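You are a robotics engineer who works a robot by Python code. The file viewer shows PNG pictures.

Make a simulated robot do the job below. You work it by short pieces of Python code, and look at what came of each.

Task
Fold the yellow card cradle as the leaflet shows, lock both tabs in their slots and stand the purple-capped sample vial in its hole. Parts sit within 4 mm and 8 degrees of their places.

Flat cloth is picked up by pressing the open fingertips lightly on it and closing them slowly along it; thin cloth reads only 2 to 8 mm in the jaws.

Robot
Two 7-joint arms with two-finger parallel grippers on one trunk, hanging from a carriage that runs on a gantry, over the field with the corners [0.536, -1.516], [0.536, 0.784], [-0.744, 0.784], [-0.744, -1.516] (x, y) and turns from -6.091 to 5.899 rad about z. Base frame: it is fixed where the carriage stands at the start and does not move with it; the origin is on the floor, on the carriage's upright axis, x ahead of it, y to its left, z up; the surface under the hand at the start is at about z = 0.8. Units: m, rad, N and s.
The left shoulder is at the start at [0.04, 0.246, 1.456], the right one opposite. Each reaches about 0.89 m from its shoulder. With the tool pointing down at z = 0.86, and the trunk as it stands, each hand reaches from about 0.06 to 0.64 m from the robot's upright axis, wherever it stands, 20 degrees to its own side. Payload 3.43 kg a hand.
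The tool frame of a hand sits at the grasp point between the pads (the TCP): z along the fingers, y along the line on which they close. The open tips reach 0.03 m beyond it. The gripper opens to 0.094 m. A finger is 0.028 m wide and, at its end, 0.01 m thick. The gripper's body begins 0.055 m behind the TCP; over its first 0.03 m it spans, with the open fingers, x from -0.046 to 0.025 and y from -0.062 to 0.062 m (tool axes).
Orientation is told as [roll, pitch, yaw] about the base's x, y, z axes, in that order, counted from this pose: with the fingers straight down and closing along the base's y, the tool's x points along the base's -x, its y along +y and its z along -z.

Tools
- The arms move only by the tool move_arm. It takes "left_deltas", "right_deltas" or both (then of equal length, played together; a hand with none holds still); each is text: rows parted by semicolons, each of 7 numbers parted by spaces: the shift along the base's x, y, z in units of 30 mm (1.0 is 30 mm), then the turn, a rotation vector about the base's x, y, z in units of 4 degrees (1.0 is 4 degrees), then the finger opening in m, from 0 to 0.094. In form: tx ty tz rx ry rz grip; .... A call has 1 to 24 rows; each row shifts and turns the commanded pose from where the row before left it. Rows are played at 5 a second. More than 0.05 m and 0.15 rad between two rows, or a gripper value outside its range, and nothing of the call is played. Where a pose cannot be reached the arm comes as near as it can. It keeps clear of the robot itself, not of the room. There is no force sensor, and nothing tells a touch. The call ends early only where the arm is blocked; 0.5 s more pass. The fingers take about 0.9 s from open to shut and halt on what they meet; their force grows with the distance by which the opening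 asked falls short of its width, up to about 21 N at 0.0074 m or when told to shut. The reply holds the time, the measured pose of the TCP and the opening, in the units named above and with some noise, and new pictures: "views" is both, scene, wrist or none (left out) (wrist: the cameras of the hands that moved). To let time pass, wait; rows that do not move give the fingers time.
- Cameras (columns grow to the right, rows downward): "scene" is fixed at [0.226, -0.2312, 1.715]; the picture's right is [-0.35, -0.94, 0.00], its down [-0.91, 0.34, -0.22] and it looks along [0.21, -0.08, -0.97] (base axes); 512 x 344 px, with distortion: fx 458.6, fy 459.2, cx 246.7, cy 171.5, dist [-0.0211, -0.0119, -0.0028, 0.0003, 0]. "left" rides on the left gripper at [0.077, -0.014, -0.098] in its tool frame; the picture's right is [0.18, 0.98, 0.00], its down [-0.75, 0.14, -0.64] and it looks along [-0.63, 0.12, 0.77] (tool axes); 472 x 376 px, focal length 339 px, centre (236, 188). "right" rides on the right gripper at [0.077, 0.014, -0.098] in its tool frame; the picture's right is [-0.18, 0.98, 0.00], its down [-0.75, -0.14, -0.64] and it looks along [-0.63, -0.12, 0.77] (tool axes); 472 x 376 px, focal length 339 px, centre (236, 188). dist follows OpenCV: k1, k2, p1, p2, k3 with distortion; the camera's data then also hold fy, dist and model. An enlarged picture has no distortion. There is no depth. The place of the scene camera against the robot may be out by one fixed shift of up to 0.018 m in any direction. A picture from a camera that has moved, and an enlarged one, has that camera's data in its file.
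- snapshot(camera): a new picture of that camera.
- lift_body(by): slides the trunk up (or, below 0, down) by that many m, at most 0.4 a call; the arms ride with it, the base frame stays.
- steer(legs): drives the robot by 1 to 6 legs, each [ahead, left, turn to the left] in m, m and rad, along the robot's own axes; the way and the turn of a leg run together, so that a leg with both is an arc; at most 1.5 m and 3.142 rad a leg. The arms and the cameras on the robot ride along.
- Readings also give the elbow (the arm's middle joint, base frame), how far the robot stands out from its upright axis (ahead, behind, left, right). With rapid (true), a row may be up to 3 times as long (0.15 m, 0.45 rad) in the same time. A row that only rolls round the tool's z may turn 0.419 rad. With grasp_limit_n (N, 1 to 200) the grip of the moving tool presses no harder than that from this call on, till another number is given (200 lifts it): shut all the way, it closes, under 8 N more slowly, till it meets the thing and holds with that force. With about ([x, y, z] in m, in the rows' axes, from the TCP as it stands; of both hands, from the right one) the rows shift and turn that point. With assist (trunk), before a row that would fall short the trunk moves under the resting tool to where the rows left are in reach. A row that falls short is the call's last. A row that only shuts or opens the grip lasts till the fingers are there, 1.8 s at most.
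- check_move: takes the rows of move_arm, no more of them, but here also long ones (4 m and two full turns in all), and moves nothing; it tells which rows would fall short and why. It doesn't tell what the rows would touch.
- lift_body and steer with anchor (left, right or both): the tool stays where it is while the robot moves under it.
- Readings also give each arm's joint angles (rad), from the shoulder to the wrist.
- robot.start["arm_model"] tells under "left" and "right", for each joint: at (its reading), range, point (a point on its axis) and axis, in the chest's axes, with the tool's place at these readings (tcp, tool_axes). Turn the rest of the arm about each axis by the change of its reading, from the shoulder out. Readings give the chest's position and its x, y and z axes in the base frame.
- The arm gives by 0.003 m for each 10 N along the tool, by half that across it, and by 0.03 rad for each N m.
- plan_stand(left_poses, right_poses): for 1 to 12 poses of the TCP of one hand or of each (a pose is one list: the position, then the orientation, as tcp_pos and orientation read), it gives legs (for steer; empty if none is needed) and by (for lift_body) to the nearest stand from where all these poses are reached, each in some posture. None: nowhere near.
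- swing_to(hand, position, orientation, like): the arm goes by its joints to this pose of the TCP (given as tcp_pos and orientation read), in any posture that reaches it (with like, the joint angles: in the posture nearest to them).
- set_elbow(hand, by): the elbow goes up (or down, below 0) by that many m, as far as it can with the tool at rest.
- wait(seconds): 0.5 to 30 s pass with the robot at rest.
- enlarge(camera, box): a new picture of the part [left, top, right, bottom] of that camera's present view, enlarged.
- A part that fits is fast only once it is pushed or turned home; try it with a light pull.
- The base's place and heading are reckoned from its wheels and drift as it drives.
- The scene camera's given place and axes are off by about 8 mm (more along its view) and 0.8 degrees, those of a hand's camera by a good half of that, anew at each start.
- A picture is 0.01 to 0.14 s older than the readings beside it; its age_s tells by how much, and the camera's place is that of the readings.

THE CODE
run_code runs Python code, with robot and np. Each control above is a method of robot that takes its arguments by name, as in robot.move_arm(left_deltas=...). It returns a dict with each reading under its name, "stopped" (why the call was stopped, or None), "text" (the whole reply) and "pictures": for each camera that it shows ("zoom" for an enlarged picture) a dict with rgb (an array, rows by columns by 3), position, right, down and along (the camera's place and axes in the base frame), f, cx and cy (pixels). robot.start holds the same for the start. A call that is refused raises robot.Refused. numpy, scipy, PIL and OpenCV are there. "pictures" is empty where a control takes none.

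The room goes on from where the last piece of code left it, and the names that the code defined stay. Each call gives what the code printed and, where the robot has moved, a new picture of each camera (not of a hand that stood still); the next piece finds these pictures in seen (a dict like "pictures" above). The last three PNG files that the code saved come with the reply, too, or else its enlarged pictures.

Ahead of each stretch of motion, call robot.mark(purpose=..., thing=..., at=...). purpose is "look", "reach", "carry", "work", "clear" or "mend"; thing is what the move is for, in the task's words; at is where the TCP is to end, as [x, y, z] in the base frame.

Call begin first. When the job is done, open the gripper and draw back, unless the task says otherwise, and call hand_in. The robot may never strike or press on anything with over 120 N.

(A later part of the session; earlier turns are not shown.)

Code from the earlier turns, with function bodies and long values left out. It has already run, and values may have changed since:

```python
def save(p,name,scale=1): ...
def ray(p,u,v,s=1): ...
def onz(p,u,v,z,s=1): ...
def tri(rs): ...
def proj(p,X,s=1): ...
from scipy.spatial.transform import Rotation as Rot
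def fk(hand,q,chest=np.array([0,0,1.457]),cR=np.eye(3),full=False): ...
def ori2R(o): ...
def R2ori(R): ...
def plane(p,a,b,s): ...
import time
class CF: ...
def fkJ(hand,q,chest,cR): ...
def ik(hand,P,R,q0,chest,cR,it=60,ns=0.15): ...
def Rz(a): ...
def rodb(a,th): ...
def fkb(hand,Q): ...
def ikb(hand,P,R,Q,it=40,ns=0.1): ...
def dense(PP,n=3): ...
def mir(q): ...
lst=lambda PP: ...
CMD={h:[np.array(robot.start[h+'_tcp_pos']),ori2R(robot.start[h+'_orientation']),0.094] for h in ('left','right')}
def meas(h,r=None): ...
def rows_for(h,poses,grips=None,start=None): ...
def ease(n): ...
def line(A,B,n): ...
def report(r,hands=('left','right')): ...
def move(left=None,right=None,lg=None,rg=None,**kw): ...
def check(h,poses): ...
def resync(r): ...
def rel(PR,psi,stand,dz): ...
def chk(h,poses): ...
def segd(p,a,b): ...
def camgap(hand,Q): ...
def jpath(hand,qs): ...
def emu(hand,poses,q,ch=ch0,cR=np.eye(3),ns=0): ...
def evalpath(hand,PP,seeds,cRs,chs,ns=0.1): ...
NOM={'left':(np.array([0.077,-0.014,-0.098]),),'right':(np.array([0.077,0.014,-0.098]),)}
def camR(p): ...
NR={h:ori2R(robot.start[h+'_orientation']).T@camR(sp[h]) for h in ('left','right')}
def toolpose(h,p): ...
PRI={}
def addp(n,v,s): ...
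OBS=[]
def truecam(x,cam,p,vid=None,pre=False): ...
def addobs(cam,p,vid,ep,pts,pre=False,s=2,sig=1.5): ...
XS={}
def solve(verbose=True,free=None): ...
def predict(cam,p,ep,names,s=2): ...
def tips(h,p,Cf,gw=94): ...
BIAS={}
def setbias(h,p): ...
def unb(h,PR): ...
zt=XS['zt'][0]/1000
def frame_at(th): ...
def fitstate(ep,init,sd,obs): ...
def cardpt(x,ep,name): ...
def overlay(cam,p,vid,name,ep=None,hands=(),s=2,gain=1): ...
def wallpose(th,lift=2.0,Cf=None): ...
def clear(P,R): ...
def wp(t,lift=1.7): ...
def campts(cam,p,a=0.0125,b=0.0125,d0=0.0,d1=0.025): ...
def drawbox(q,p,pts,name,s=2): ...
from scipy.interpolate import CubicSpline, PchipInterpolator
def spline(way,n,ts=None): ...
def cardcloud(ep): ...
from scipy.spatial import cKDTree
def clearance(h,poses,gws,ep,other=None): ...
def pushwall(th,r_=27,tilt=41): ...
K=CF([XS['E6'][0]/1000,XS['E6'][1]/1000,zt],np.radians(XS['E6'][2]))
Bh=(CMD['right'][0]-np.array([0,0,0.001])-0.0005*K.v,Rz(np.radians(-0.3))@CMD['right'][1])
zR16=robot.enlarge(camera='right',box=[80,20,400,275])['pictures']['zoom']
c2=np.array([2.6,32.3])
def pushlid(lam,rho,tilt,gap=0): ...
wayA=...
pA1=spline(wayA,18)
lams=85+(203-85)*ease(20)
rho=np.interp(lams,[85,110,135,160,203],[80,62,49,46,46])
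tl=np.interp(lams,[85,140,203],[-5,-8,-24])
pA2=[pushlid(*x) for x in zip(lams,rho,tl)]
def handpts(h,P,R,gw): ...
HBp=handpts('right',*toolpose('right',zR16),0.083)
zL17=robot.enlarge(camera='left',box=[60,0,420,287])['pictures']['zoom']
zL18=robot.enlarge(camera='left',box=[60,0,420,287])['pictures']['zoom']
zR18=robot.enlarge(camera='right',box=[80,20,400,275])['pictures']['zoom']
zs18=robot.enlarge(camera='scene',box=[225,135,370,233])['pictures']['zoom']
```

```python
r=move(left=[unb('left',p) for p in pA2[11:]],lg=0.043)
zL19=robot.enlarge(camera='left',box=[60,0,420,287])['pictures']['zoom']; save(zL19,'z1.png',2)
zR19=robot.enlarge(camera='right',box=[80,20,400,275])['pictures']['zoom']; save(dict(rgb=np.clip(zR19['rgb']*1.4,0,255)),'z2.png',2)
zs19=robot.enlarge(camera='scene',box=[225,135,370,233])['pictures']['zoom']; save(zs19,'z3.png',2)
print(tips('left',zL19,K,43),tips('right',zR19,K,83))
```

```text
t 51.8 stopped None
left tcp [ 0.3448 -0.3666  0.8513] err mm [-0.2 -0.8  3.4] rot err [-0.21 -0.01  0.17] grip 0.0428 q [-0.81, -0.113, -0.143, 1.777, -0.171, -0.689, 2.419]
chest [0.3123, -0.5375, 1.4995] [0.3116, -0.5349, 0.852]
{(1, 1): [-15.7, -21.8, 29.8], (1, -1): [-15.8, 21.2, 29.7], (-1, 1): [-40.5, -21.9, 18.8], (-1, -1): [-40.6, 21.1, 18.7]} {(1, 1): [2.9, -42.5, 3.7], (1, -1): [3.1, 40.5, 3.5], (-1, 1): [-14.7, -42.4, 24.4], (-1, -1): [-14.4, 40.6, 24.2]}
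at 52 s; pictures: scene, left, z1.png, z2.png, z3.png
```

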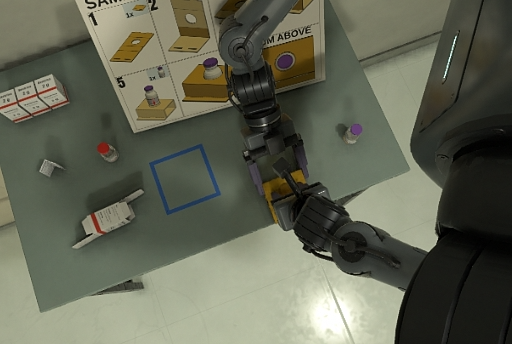

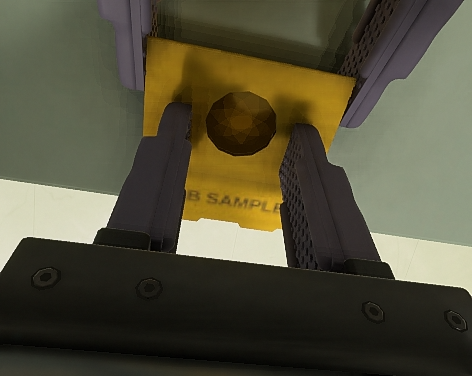

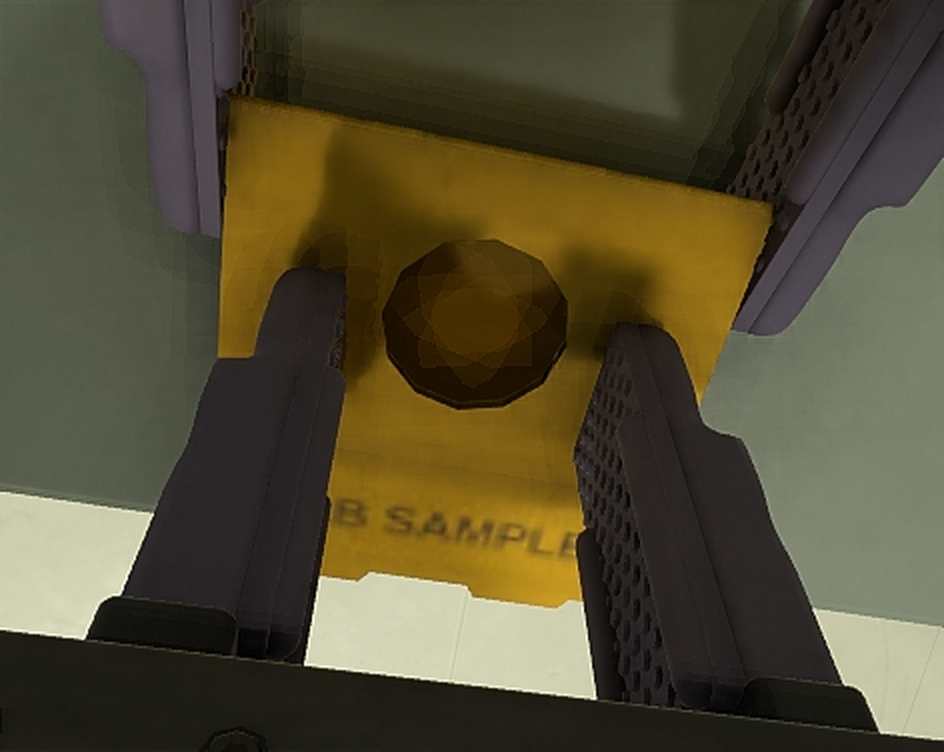

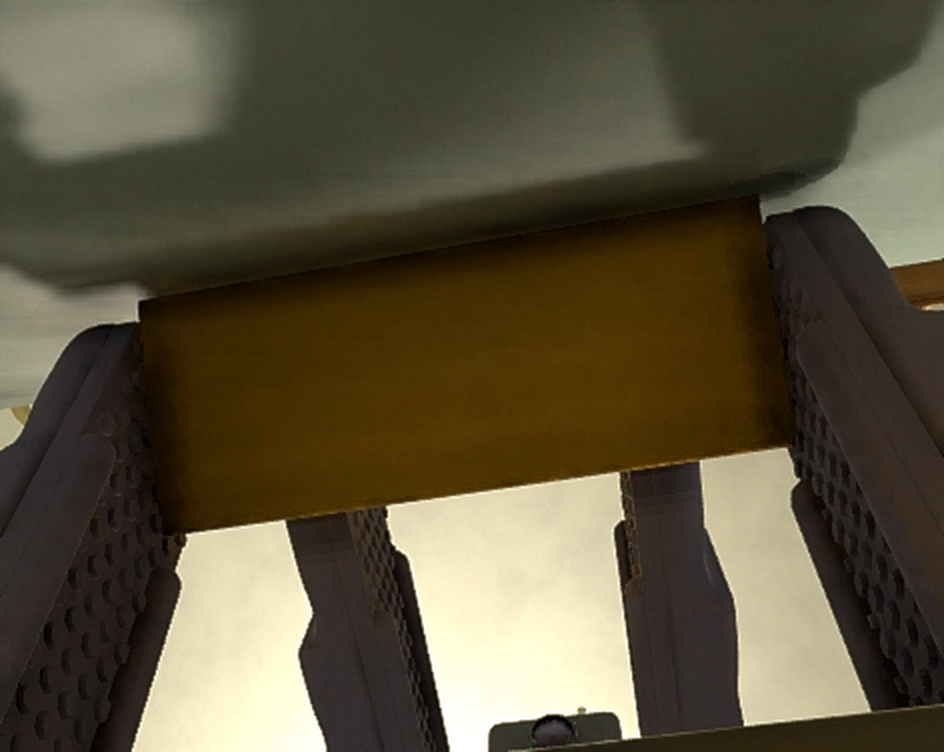

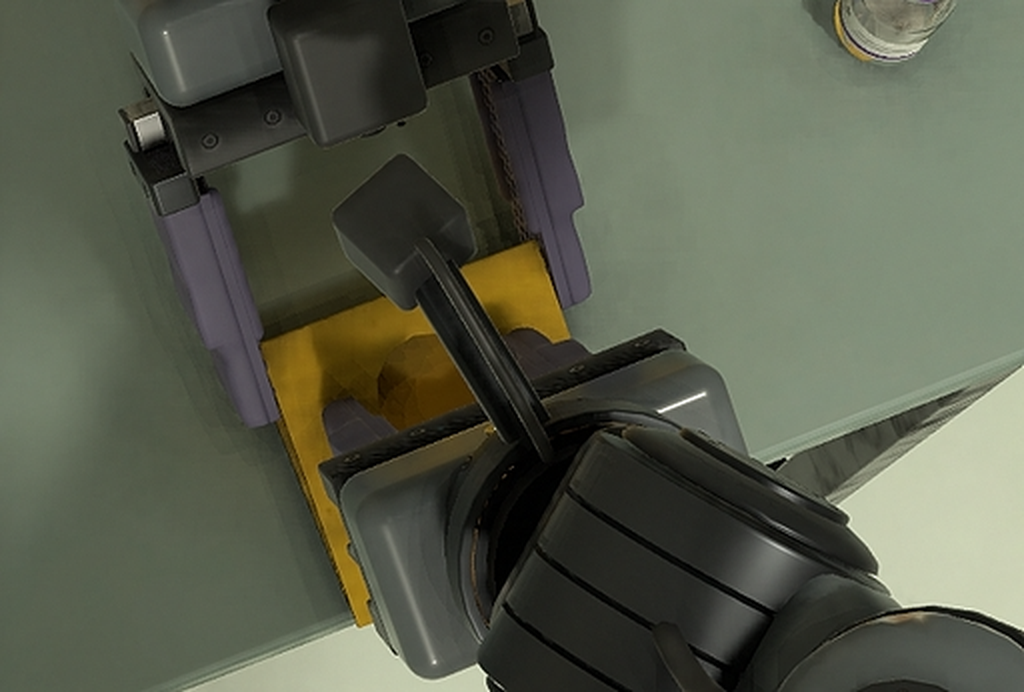

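```python
fitstate('E7',[386,-366,0,86,112,0,0,0],[3,3,3,5,20,4,0.4,0.4],[('right',zR19,'vR19',{'c1L_':(138,301),'c1R_':(759,196)}),
 ('left',zL19,'vL19',{'l0L_':(229,98),'l0R_':(772,207),'holL_':(476,324),'tiL_':(361,579),'tiR_':(473,596),'toR_':(559,607)}),('scene',zs19,None,{'l0L_':(262,343),'l0R_':(538,242),'FL_':(359,626)})])
print([K.inv(cardpt(XS,'E7',k)).round(1) for k in ('c2L','c3L','FL','toL','BL')])
```

```text
right vR19 E7 rms 1.23 worst c1R_ 1.9
  left vL19 E7 rms 1.39 worst l0R_ 3.2
  scene None E7 rms 2.13 worst l0R_ 3.4
E7 [ 389.72 -367.1     0.14   86.6   113.84   -0.36    0.34    0.01] sd [0.69 0.25 0.16 1.44 1.74 3.11 0.33 0.4 ]

[array([ 4.6, 41.2, 32.7]), array([-46.4,  41.5,  11.9]), array([-73.5,  41.6,   2. ]), array([-76.8,  29.7,   0.8]), array([-65.7,  41.6,   2.7])]
at 52 s; pictures: none, as the robot has not moved
```

```python
lams=200-(200-148)*ease(8); pA3=[pushlid(l_,rh,tl_) for l_,rh,tl_ in zip(lams,np.interp(lams,[148,200],[52,46]),np.interp(lams,[148,200],[-4,-23]))]
robot.mark(purpose='reach',thing='front wall of the yellow card cradle',at=[float(x) for x in K.pose(-62,0,45,8,True)[0]])
r=move(left=[unb('left',p) for p in pA3],lg=0.043)
zL20=robot.enlarge(camera='left',box=[60,0,420,287])['pictures']['zoom']; save(zL20,'z1.png',2)
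zR20=robot.enlarge(camera='right',box=[80,20,400,275])['pictures']['zoom']; save(dict(rgb=np.clip(zR20['rgb']*1.4,0,255)),'z2.png',2)
zs20=robot.enlarge(camera='scene',box=[225,135,370,233])['pictures']['zoom']; save(zs20,'z3.png',2)
print(tips('left',zL20,K,43),tips('right',zR20,K,83))
```

```text
t 54.0 stopped None
left tcp [ 0.3586 -0.3671  0.8922] err mm [ 2.1 -1.4  1. ] rot err [-0.    0.1   0.26] grip 0.0428 q [-0.632, -0.01, -0.59, 1.852, 0.792, -1.117, 2.03]
chest [0.3124, -0.5375, 1.4995] [0.3116, -0.5349, 0.852]
{(1, 1): [-12.1, -22.8, 63.6], (1, -1): [-12.3, 20.2, 63.5], (-1, 1): [-39.1, -23.0, 61.7], (-1, -1): [-39.4, 20.0, 61.6]} {(1, 1): [2.0, -42.0, 4.3], (1, -1): [2.3, 41.0, 4.3], (-1, 1): [-15.4, -41.9, 25.2], (-1, -1): [-15.1, 41.1, 25.2]}
at 54 s; pictures: scene, left, z1.png, z2.png, z3.png
```

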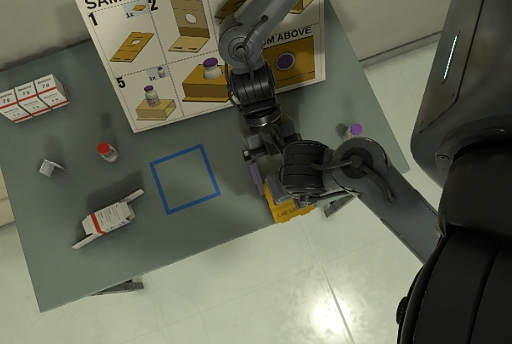

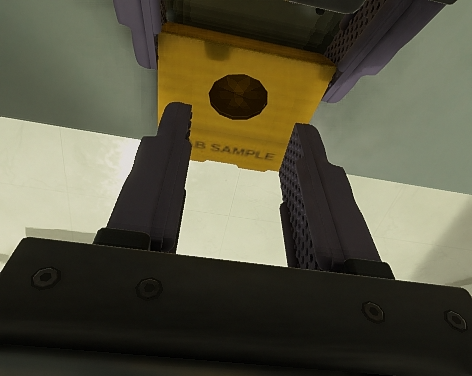

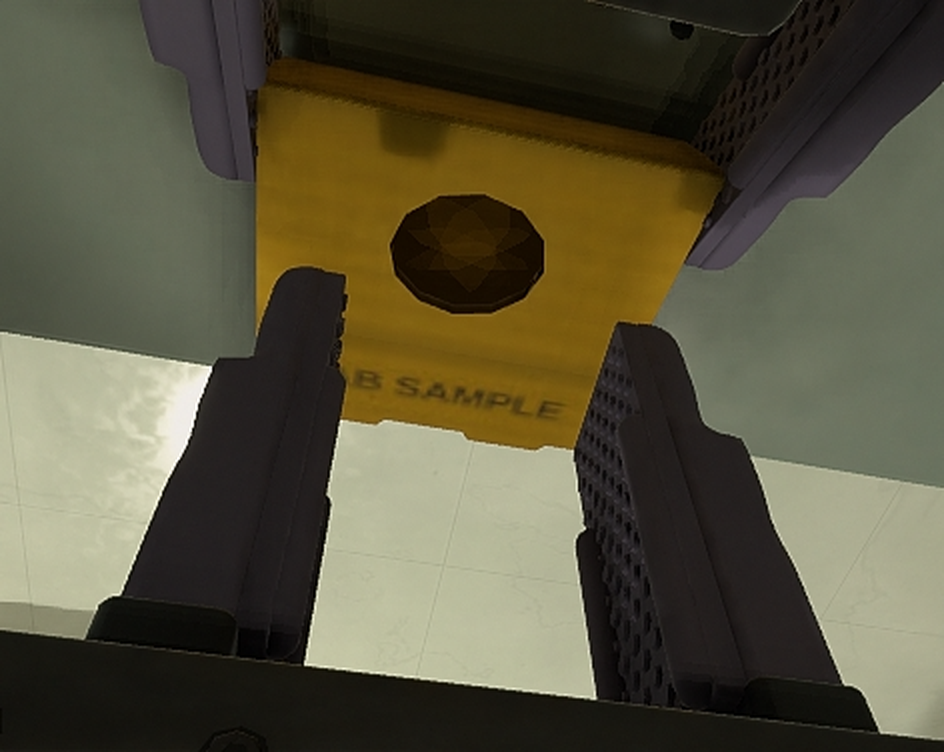

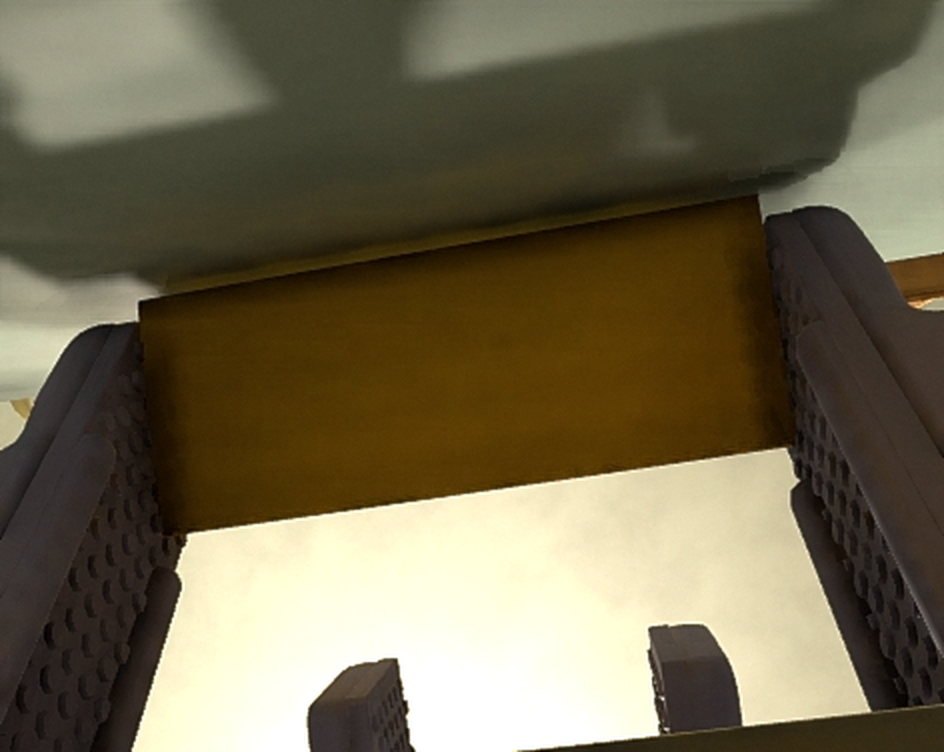

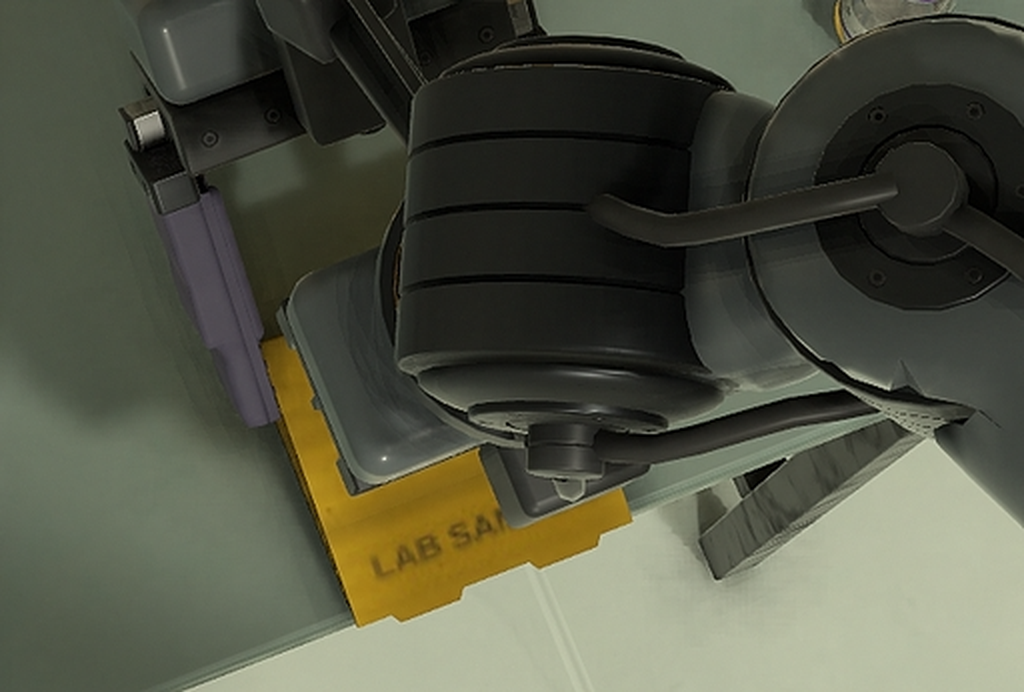

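```python
fitstate('E8',[388,-366,0,86,110,0,0,0],[3,3,3,5,20,4,1.0,1.0],[('right',zR20,'vR20',{'c1L_':(138,301),'c1R_':(759,195)}),
 ('left',zL20,'vL20',{'l0L_':(261,85),'l0R_':(727,178),'holL_':(468,253),'tiL_':(377,424),'tiR_':(467,439),'toR_':(536,449),'w0L_':(277,58)}),('scene',zs20,None,{'l0L_':(263,343),'FL_':(358,626),'FR_':(632,521),'toL_':(400,621),'tiL_':(460,598),'tiR_':(539,568),'toR_':(597,545)})])
print([K.inv(cardpt(XS,'E8',k)).round(1) for k in ('c1L','c2L','c3L','FL','toL','BL')])
overlay('left',zL20,'vL20','z1.png','E8',[(toolpose('right',zR20),83.5)],gain=1.3)
overlay('right',zR20,'vR20','z2.png','E8',[(toolpose('right',zR20),83.5)],gain=1.5)
```

```text
right vR20 E8 rms 1.96 worst c1L_ 2.7
  left vL20 E8 rms 2.67 worst w0L_ 7.9
  scene None E8 rms 1.72 worst l0L_ 3.8
E8 [ 388.3  -366.95   -0.07   84.42  116.96   -0.62    1.17   -0.03] sd [0.4  0.27 0.18 1.22 1.15 2.81 0.43 0.98]

[array([ 2.7, 41.3,  3.5]), array([ 4.6, 41.3, 33.5]), array([-46.1,  41.8,  11.8]), array([-73.1,  42. ,   1.6]), array([-76.4,  30.1,   0.4]), array([-67. ,  42. ,   3.6])]
at 54 s; pictures: z1.png, z2.png
```

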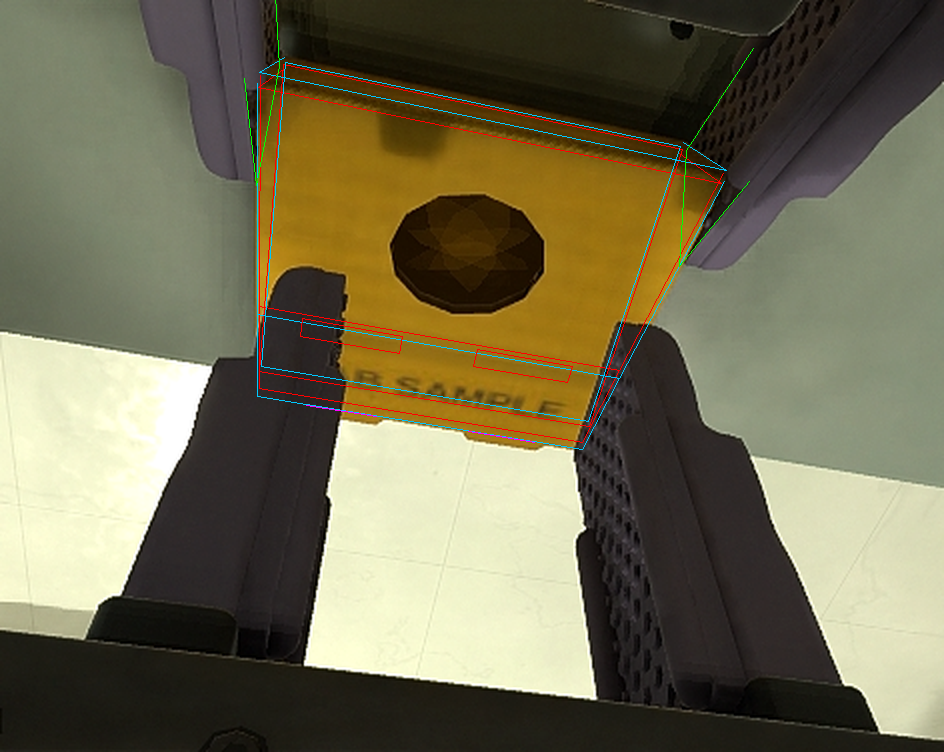

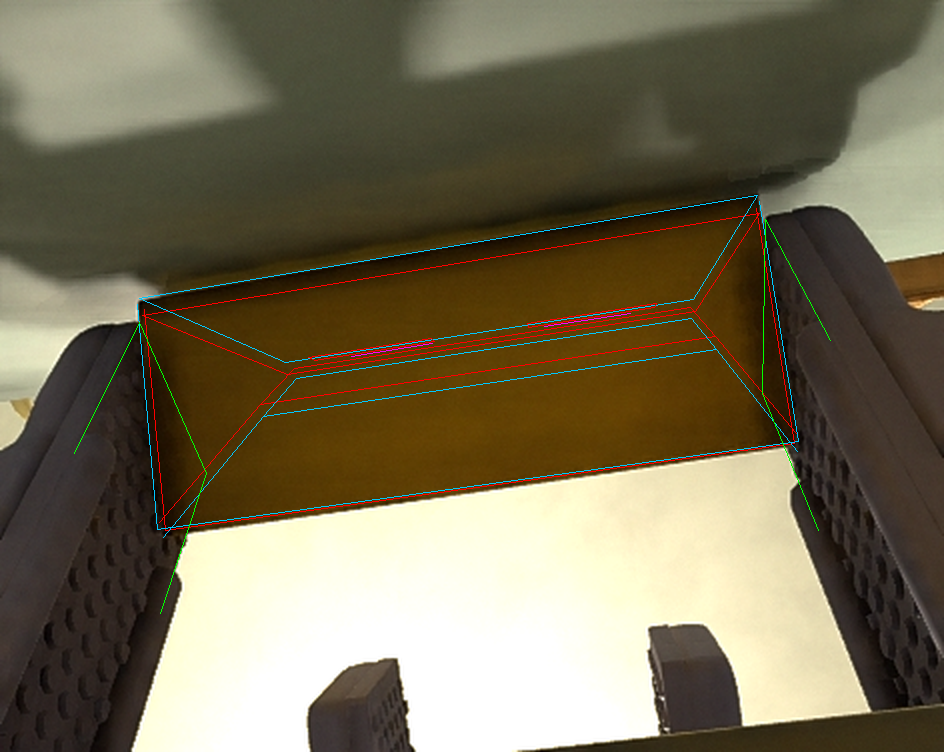

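```python
K=CF([XS['E8'][0]/1000,XS['E8'][1]/1000,zt],np.radians(XS['E8'][2]))
print([K.inv(cardpt(XS,'E8',(3,r_,0,-1.2))).round(1) for r_ in (0,28.9)])
setbias('left',zL20); BIAS['left']=(np.array([0.0005,-0.0012,0.0008]),Rz(np.radians(0.15)))
GF=K.pose(-61.3,0,6.8,-4,True)
wayA=[toolpose('left',zL20),K.pose(-52,0,48,-4,True),GF]; pA4=spline(wayA,10)
clearance('left',pA4[3:],0.094,'E8',handpts('right',*toolpose('right',zR20),0.083)); print(chk('left',[unb('left',p) for p in pA4]))
robot.mark(purpose='reach',thing='front wall of the yellow card cradle',at=[float(x) for x in GF[0]])
r=move(left=[unb('left',p) for p in pA4],lg=0.094)
zL21=robot.enlarge(camera='left',box=[60,0,420,287])['pictures']['zoom']; save(dict(rgb=np.clip(zL21['rgb']*1.3,0,255)),'z1.png',2)
zs21=robot.enlarge(camera='scene',box=[225,135,370,233])['pictures']['zoom']; save(zs21,'z3.png',2)
overlay('left',zL21,None,'z2.png','E8',[(toolpose('left',zL21),94)],gain=1.3)
print(tips('left',zL21,K,94))
```

```text
[array([-49.2,  -0. ,  12.9]), array([-76.3,  -0. ,   2.7])]
left bias [ 1.6 -2.4  0.7] [-0.05 -0.02  0.35]
1 leaflet 215 table 49 vial 120 card: fin 31 body 109 cam 143 other 32
2 leaflet 215 table 43 vial 120 card: fin 27 body 104 cam 137 other 30
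3 leaflet 214 table 36 vial 121 card: fin 21 body 98 cam 129 other 28
4 leaflet 212 table 27 vial 121 card: fin 15 body 92 cam 120 other 28
5 leaflet 209 table 19 vial 122 card: fin 8 body 84 cam 112 other 29
6 leaflet 206 table 12 vial 122 card: fin 5 body 78 cam 105 other 30
7 leaflet 203 table 6 vial 123 card: fin 5 body 72 cam 99 other 25
every row is in reach
t 56.4 stopped None
left tcp [ 0.326  -0.3673  0.8361] err mm [ 1.6 -1.6  0.7] rot err [-0.11  0.16  0.06] grip 0.094 q [-0.689, -0.072, -0.384, 1.716, 0.466, -0.97, 2.14]
chest [0.3122, -0.5375, 1.4995] [0.3116, -0.5349, 0.852]
{(1, 1): [-47.9, -47.0, 7.3], (1, -1): [-47.9, 47.0, 7.0], (-1, 1): [-75.0, -47.0, 5.5], (-1, -1): [-75.0, 47.0, 5.2]}
at 56 s; pictures: scene, left, z1.png, z3.png, z2.png
```

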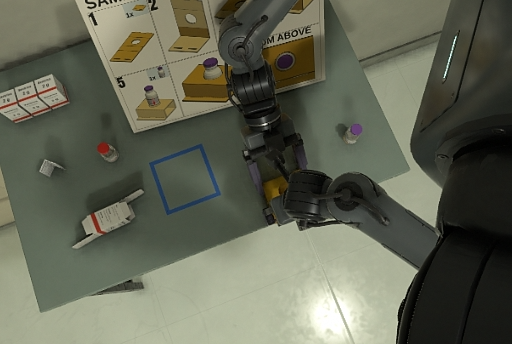

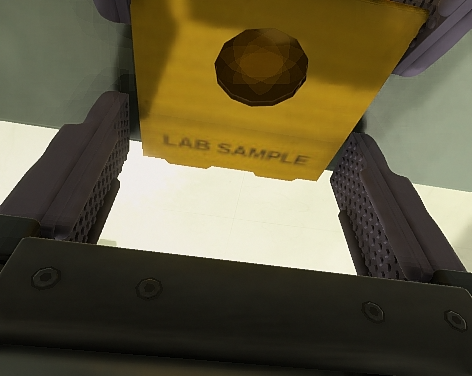

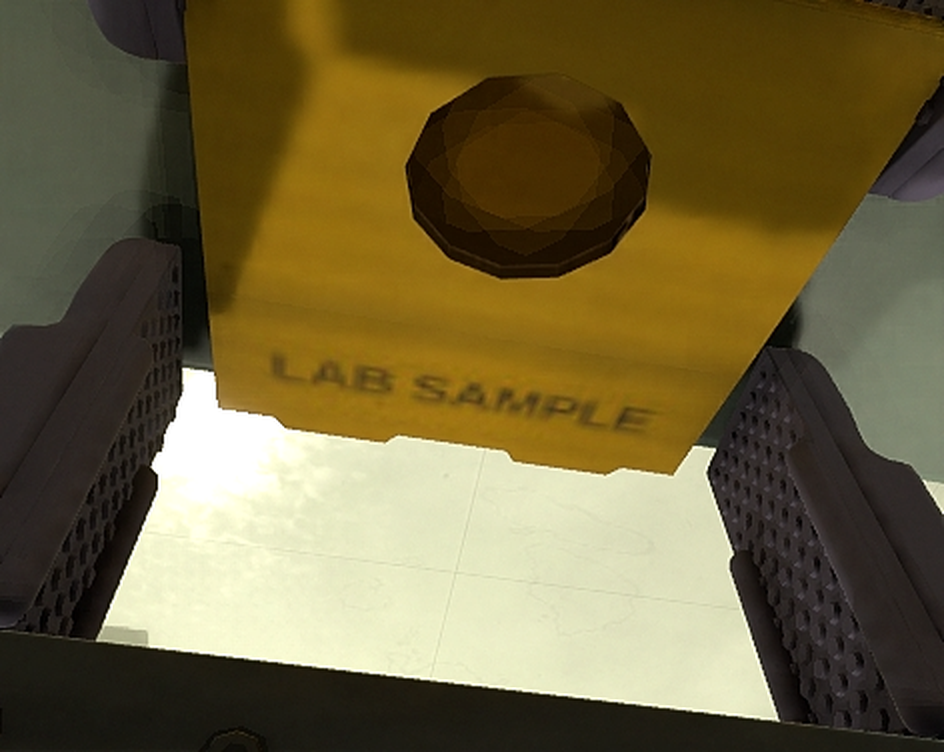

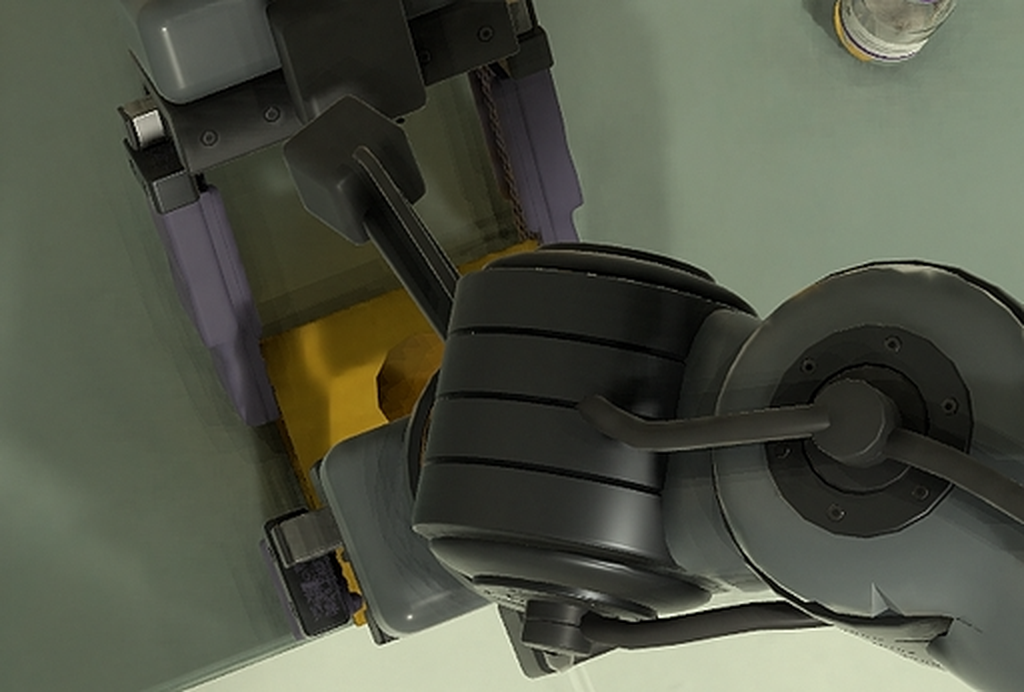

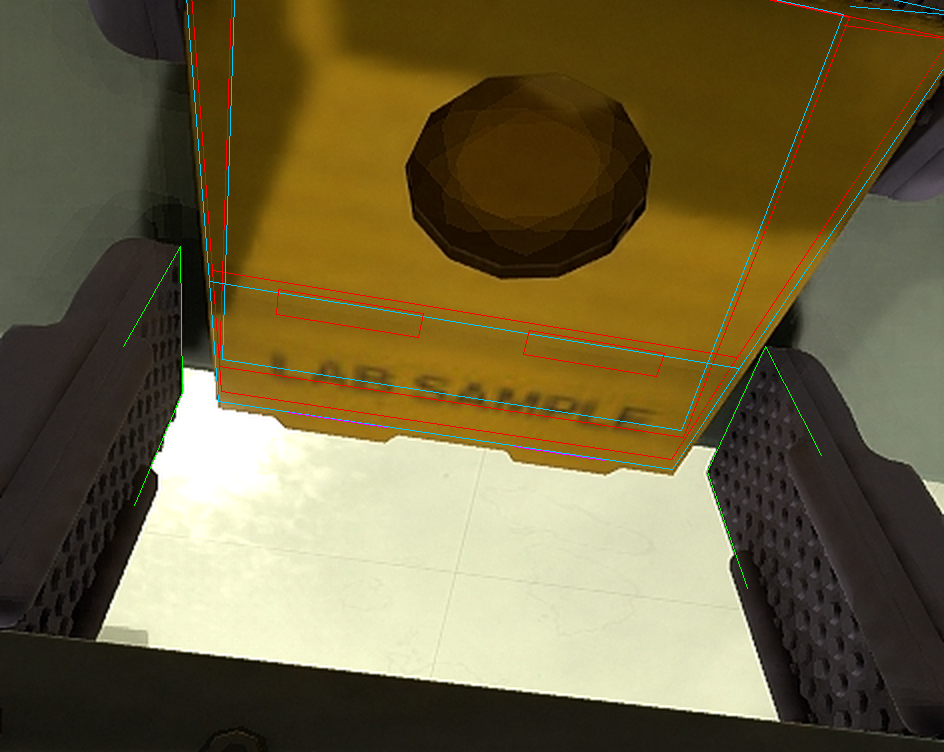

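```python
A0=tuple(CMD['left'][:2]); r=move(left=[A0,A0],lg=0.06,grasp_limit_n=18)
zL22=robot.enlarge(camera='left',box=[60,0,420,287])['pictures']['zoom']; save(dict(rgb=np.clip(zL22['rgb']*1.3,0,255)),'z1.png',2)
zR22=robot.enlarge(camera='right',box=[80,20,400,275])['pictures']['zoom']; save(dict(rgb=np.clip(zR22['rgb']*1.4,0,255)),'z2.png',2)
print(tips('left',zL22,K,83),tips('right',zR22,K,83))
```

```text
t 57.5 stopped None
left tcp [ 0.3259 -0.3673  0.8361] err mm [ 1.5 -1.6  0.7] rot err [-0.11  0.16  0.06] grip 0.0834 q [-0.691, -0.072, -0.384, 1.716, 0.464, -0.97, 2.14]
chest [0.3123, -0.5375, 1.4995] [0.3116, -0.5349, 0.852]
{(1, 1): [-47.9, -41.5, 7.3], (1, -1): [-47.9, 41.5, 7.0], (-1, 1): [-75.0, -41.6, 5.5], (-1, -1): [-75.0, 41.4, 5.2]} {(1, 1): [-0.1, -41.4, 4.4], (1, -1): [-0.4, 41.6, 4.3], (-1, 1): [-17.4, -41.5, 25.2], (-1, -1): [-17.8, 41.5, 25.2]}
at 58 s; pictures: scene, left, z1.png, z2.png
```

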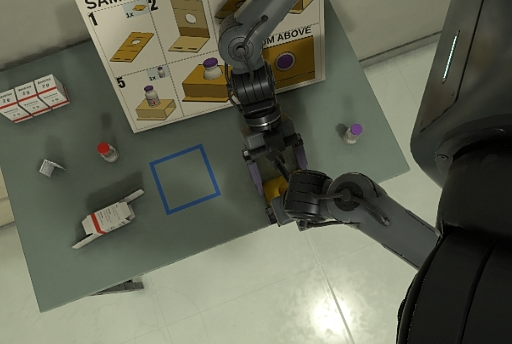

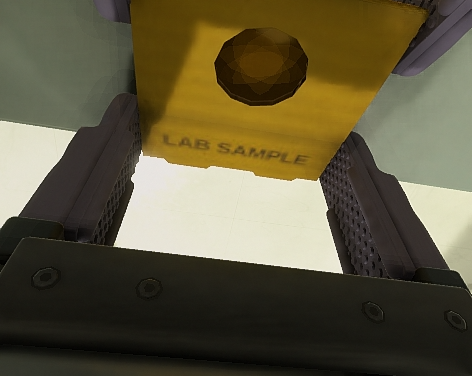

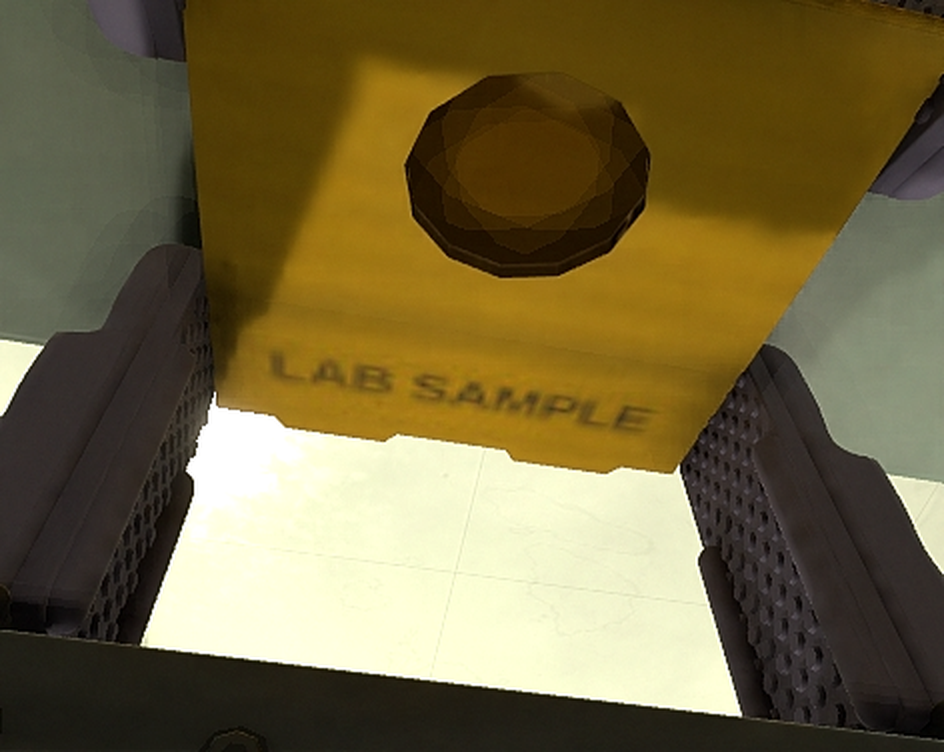

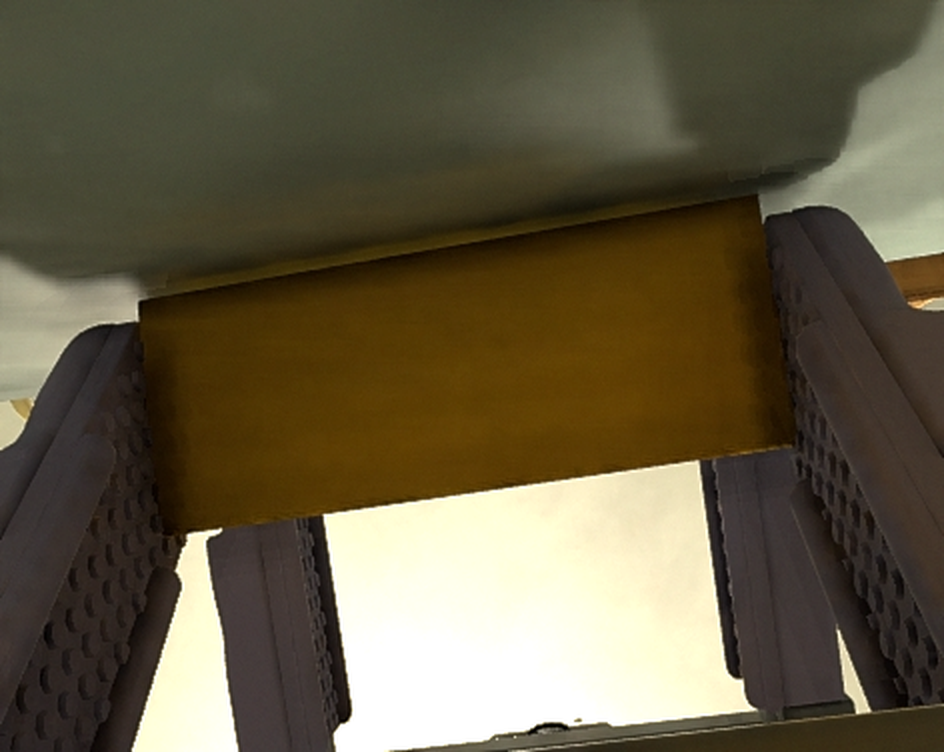

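```python
fitstate('E9',[388,-366.5,0,85,116,0,0.3,0],[3,3,3,5,20,3,1.0,1.0],[('right',zR22,'vR22',{'c1L_':(138,301),'c1R_':(759,195)}),
 ('left',zL22,'vL22',{'holL_':(527,174),'FL_':(217,406),'FR_':(672,473),'toL_':(285,427),'tiL_':(386,441),'tiR_':(512,460),'toR_':(606,473)}),
 ('left',zL20,'vL20',{'holL_':(468,253),'tiL_':(377,424),'tiR_':(467,439),'toR_':(536,449)}),
 ('scene',zs20,None,{'FL_':(358,626),'FR_':(632,521),'toL_':(400,621),'tiL_':(460,598),'tiR_':(539,568),'toR_':(597,545)})])
OBS[:]=[o for o in OBS if o[3] not in ('E8','E7','E5','E4')]
PRI['hn']=(np.array([0.5]),np.array([0.3]))
t0=time.time(); solve(); print(time.time()-t0)
```

```text
right vR22 E9 rms 1.39 worst c1L_ 2.4
  left vL22 E9 rms 1.09 worst holL_ 2.6
  left vL20 E9 rms 1.33 worst tiL_ 2.1
  scene None E9 rms 1.23 worst FR_ 2.9
E9 [ 388.96 -366.7     0.     85.54  116.05   -2.45    1.22    0.03] sd [0.67 0.27 0.17 1.7  1.5  2.76 0.45 0.98]

  left vL1 E0 rms 0.57 worst sioL 1.7
  right vR1 E0 rms 1.37 worst c3R 2.7
  scene None E0 rms 0.85 worst c2L 2.9
  right vR0 E0 rms 0.9 worst holL 2.7
  right vR0 E0 rms 1.16 worst holL 2.8
  right vR0 E0 rms 0.75 worst siiL 1.6
  left vL1 finger rms 1.57 worst (1, -1, 94) 2.1
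  left vL1 finger rms 1.53 worst (1, 1, 94) 2.4
  right vR0 finger rms 1.46 worst (-1, -1, 94) 2.0
  right vR0 finger rms 0.53 worst (1, 1, 94) 0.7
  left vL2 E0 rms 0.7 worst siiR 1.8
  right vR2 E0 rms 0.74 worst FR 1.8
  left vL3 E0 rms 0.86 worst BL 1.8
  left vL6 E1 rms 1.93 worst c1L 2.9
  right vR6 E1 rms 1.63 worst FL 2.7
  right vR6 E1 rms 1.68 worst c1L 2.3
  right vR6 E1 rms 1.52 worst sioR 3.7
  left vL9 E2 rms 0.76 worst c1L 1.1
  right vR9 E2 rms 0.43 worst BL 0.7
  left vL8 E1b rms 2.11 worst holL 3.2
  right vR8 E1b rms 1.42 worst FR 2.7
  left vL11 E3 rms 0.92 worst c1L 3.1
  scene None E3 rms 1.13 worst c1L 3.2
  right vR14 E6 rms 0.86 worst c1R_ 1.2
  scene None E6 rms 1.07 worst c1R 2.1
  right vR22 E9 rms 0.94 worst c1L_ 1.7
  left vL22 E9 rms 1.02 worst holL_ 2.0
  left vL20 E9 rms 1.13 worst toR_ 1.8
  scene None E9 rms 0.86 worst FR_ 2.1
cam_left [-1.61 -0.19 -1.88  0.29  0.03  0.19] sd [0.33 0.43 0.58 0.11 0.11 0.08]
cam_right [ 0.98 -1.57  6.96  0.18 -0.11 -0.28] sd [0.3  0.43 0.78 0.08 0.08 0.09]
cam_scene [  0.55 -10.73   3.04   0.07   0.03   0.64] sd [3.49 5.62 2.28 0.34 0.21 0.11]
drift [-1.86  1.36 -0.19] sd [0.83 0.78 0.11]
E0 [ 414.29 -370.06  -29.94   -0.     -0.     -0.      0.  ] sd [0.34 0.24 0.1  0.   0.   0.   0.  ]
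E1 [ 405.05 -368.33  -17.39   22.14    1.42    1.65    5.89    4.52] sd [0.47 0.43 0.19 1.18 1.55 1.57 0.56 0.31]
E2 [ 395.69 -366.77    0.13   74.37    0.25    0.09    1.76    0.97] sd [0.55 0.46 0.29 1.11 0.91 0.99 0.57 0.68]
E1b [ 395.5  -365.12    0.01   95.82    0.49    0.74    0.25   -0.54] sd [0.62 0.46 0.4  1.17 0.93 1.04 0.59 0.77]
E3 [ 386.27 -366.64    0.24   59.09    1.51   -0.96    0.9    -3.83] sd [0.37 0.27 0.14 1.27 1.79 1.5  0.65 0.51]
E4 [ 385. -366.    0.   59.    0.   -0.    0.   -0.] sd [10.  10.  10.  20.   3.   3.   0.7  0.5]
E5 [ 386. -366.    0.  122.    0.   -0.    0.   -0.] sd [10.  10.  10.  20.   2.   2.   1.   0.7]
E6 [ 386.25 -366.83    0.3    85.49   -0.5    -0.48   -0.04   -0.  ] sd [0.41 0.3  0.29 1.24 1.69 1.7  0.27 0.2 ]
E7 [ 386. -366.    0.   86.  112.   -0.   -0.    0.] sd [ 3.   3.   3.   5.  20.   4.   0.4  0.4]
E8 [ 388. -366.    0.   86.  110.    0.   -0.   -0.] sd [ 3.  3.  3.  5. 20.  4.  1.  1.]
E9 [ 388.82 -366.92   -0.11   84.29  117.12   -1.85    1.13   -0.02] sd [0.84 0.3  0.2  1.9  1.75 2.81 0.5  0.98]
W=83.50(0.21) Lb=69.37(0.18) h=31.04(0.15) l=56.20(0.25) f=28.85(0.21) tl=3.36(0.18) t=2.43(0.18) s0=-58.11(0.16) s1=-53.56(0.15) va=9.05(0.06) vb=32.82(0.09) uh=59.38(0.21) ta=11.90(0.14) tb=29.89(0.16) hn=0.39(0.10) zt=800.04(0.32) xw=13.47(0.13) yw=47.37(0.27) zw=28.93(0.53)
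24.114015340805054
at 58 s; pictures: none, as the robot has not moved
```

```python
zt=0.8000; PRI['hn']=(np.array([0.5]),np.array([0.02])); XS['hn']=np.array([0.47])
def hinge(ep,j,Cf): return Cf.inv(cardpt(XS,ep,(j,0,0,-XS['hn'][0]*XS['t'][0])))[[0,2]]
def setgrasp(ep,pL,pR):
    global K,GA,GB,phi0,th0,lam0,h1
    E=XS[ep]; K=CF([E[0]/1000,E[1]/1000,zt],np.radians(E[2])); th0=E[7]+E[3]; lam0=th0+E[4]; phi0=lam0+E[5]; h1=hinge(ep,1,K)
    h3=hinge(ep,3,K); P,R=toolpose('left',pL); GA=(P-K.P(h3[0],0,h3[1]),R)
    P,R=toolpose('right',pR); GB=(P-K.P(h1[0],0,h1[1]),R); print('th,lam,phi',th0,lam0,phi0,'h1',h1,'h3',h3)
def dirv(a): return np.array([np.cos(np.radians(a)),np.sin(np.radians(a))])
def Rv(a): return Rot.from_rotvec(-np.radians(a)*K.v).as_matrix()
def config(th,lam,phi,c1=None):
    c1=h1 if c1 is None else np.array(c1); c3=c1+XS['h'][0]*dirv(th)+XS['l'][0]*dirv(lam)
    A=(K.P(c3[0],0,c3[1])+Rv(phi-phi0)@GA[0],Rv(phi-phi0)@GA[1]); B=(K.P(c1[0],0,c1[1])+Rv(th-th0)@GB[0],Rv(th-th0)@GB[1])
    return A,B,c3+(XS['f'][0]+XS['tl'][0])*dirv(phi)
setgrasp('E9',zL22,zR22); setbias('left',zL22); setbias('right',zR22)
s=ease(22); phis=phi0+(281-phi0)*s; lams=PchipInterpolator([phi0,230,255,281.01],[lam0,177,168,166])(phis); ths=th0+(90-th0)*np.clip((s-0.15)/0.5,0,1)
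cf=[config(t_,l_,p_,h1-[0,0.8*min(1,2*s_)]) for t_,l_,p_,s_ in zip(ths,lams,phis,s)]
for i in range(0,22,3):
    A,B,tip=cf[i]; H=handpts('left',*A,0.083); HB_=handpts('right',*B,0.083); Aall=np.vstack(list(H.values()))
    print(i,round(phis[i]),round(lams[i]),'tab tip',tip.round(1),'finger zmin',((H['fin'][:,2].min()-zt)*1e3).round(1),'table',((Aall[Aall[:,0]>0.31,2].min()-zt)*1e3).round(1),'hands',(cKDTree(np.vstack(list(HB_.values()))).query(Aall)[0].min()*1e3).round(0))
sl,_=rows_for('left',[unb('left',c[0]) for c in cf]); sr,_=rows_for('right',[unb('right',c[1]) for c in cf]); print(robot.check_move(left_deltas=sl,right_deltas=sr)['text'])
```

```text
th,lam,phi 84.27115046257956 201.3919494018691 199.54683812905768 h1 [0.     2.4528] h3 [-49.2295  12.8362]
left bias [ 0.4 -1.2  0.3] [-0.16  0.16  0.19]
right bias [-1.1 -0.5  0. ] [ 0.02 -0.02  0.18]
0 202 199 tab tip [-79.9   2.9] finger zmin 5.6 table 5.6 hands 31.0
3 211 191 tab tip [-79.9   6.3] finger zmin 9.5 table 9.5 hands 32.0
6 222 182 tab tip [-77.7   9.8] finger zmin 13.5 table 13.5 hands 31.0
9 236 174 tab tip [-72.8  11.7] finger zmin 15.9 table 15.9 hands 32.0
12 249 169 tab tip [-66.3  13.2] finger zmin 17.5 table 17.5 hands 34.0
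15 262 167 tab tip [-59.   13.3] finger zmin 17.6 table 17.6 hands 34.0
18 273 166 tab tip [-52.7  13.9] finger zmin 18.1 table 18.1 hands 32.0
21 281 166 tab tip [-48.4  14.7] finger zmin 18.6 table 18.6 hands 29.0
every row is in reach
at 58 s; pictures: scene
```

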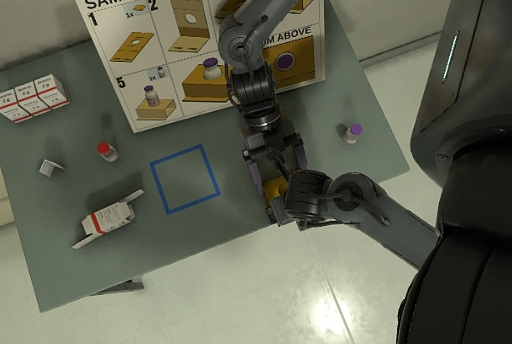

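```python
robot.mark(purpose='work',thing='fold the front wall of the yellow card cradle',at=[float(x) for x in cf[-1][0][0]])
n=11
r=move(left=[unb('left',c[0]) for c in cf[:n]],right=[unb('right',c[1]) for c in cf[:n]],lg=0.06,rg=0.06); print(ths[n-1],lams[n-1],phis[n-1])
zL23=robot.enlarge(camera='left',box=[60,0,420,287])['pictures']['zoom']; save(dict(rgb=np.clip(zL23['rgb']*1.3,0,255)),'z1.png',2)
zR23=robot.enlarge(camera='right',box=[80,20,400,275])['pictures']['zoom']; save(dict(rgb=np.clip(zR23['rgb']*1.4,0,255)),'z2.png',2)
zs23=robot.enlarge(camera='scene',box=[225,135,370,233])['pictures']['zoom']; save(zs23,'z3.png',2)
print((toolpose('left',zL23)[0]-cf[n-1][0][0])*1e3,(toolpose('right',zR23)[0]-cf[n-1][1][0])*1e3)
```

```text
t 60.1 stopped None
left tcp [ 0.3101 -0.366   0.8476] err mm [ 2.5 -0.4 -0. ] rot err [-0.02  0.44  0.4 ] grip 0.0835 q [-0.834, -0.035, 0.07, 1.634, -0.632, -0.208, 2.552]
right tcp [ 0.401  -0.3665  0.8337] err mm [-0.3 -0.2  0.2] rot err [0.09 0.59 0.26] grip 0.0833 q [0.48, 0.211, -1.487, 1.045, -0.916, 0.051, -0.216]
chest [0.3123, -0.5374, 1.4995] [0.3116, -0.5349, 0.852]
88.28134513877387 172.25711771682884 240.27341906452884
[0.9907 2.0679 1.3483] [-0.0546  0.08    1.024 ]
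at 60 s; pictures: scene, right, left, z1.png, z2.png, z3.png
```

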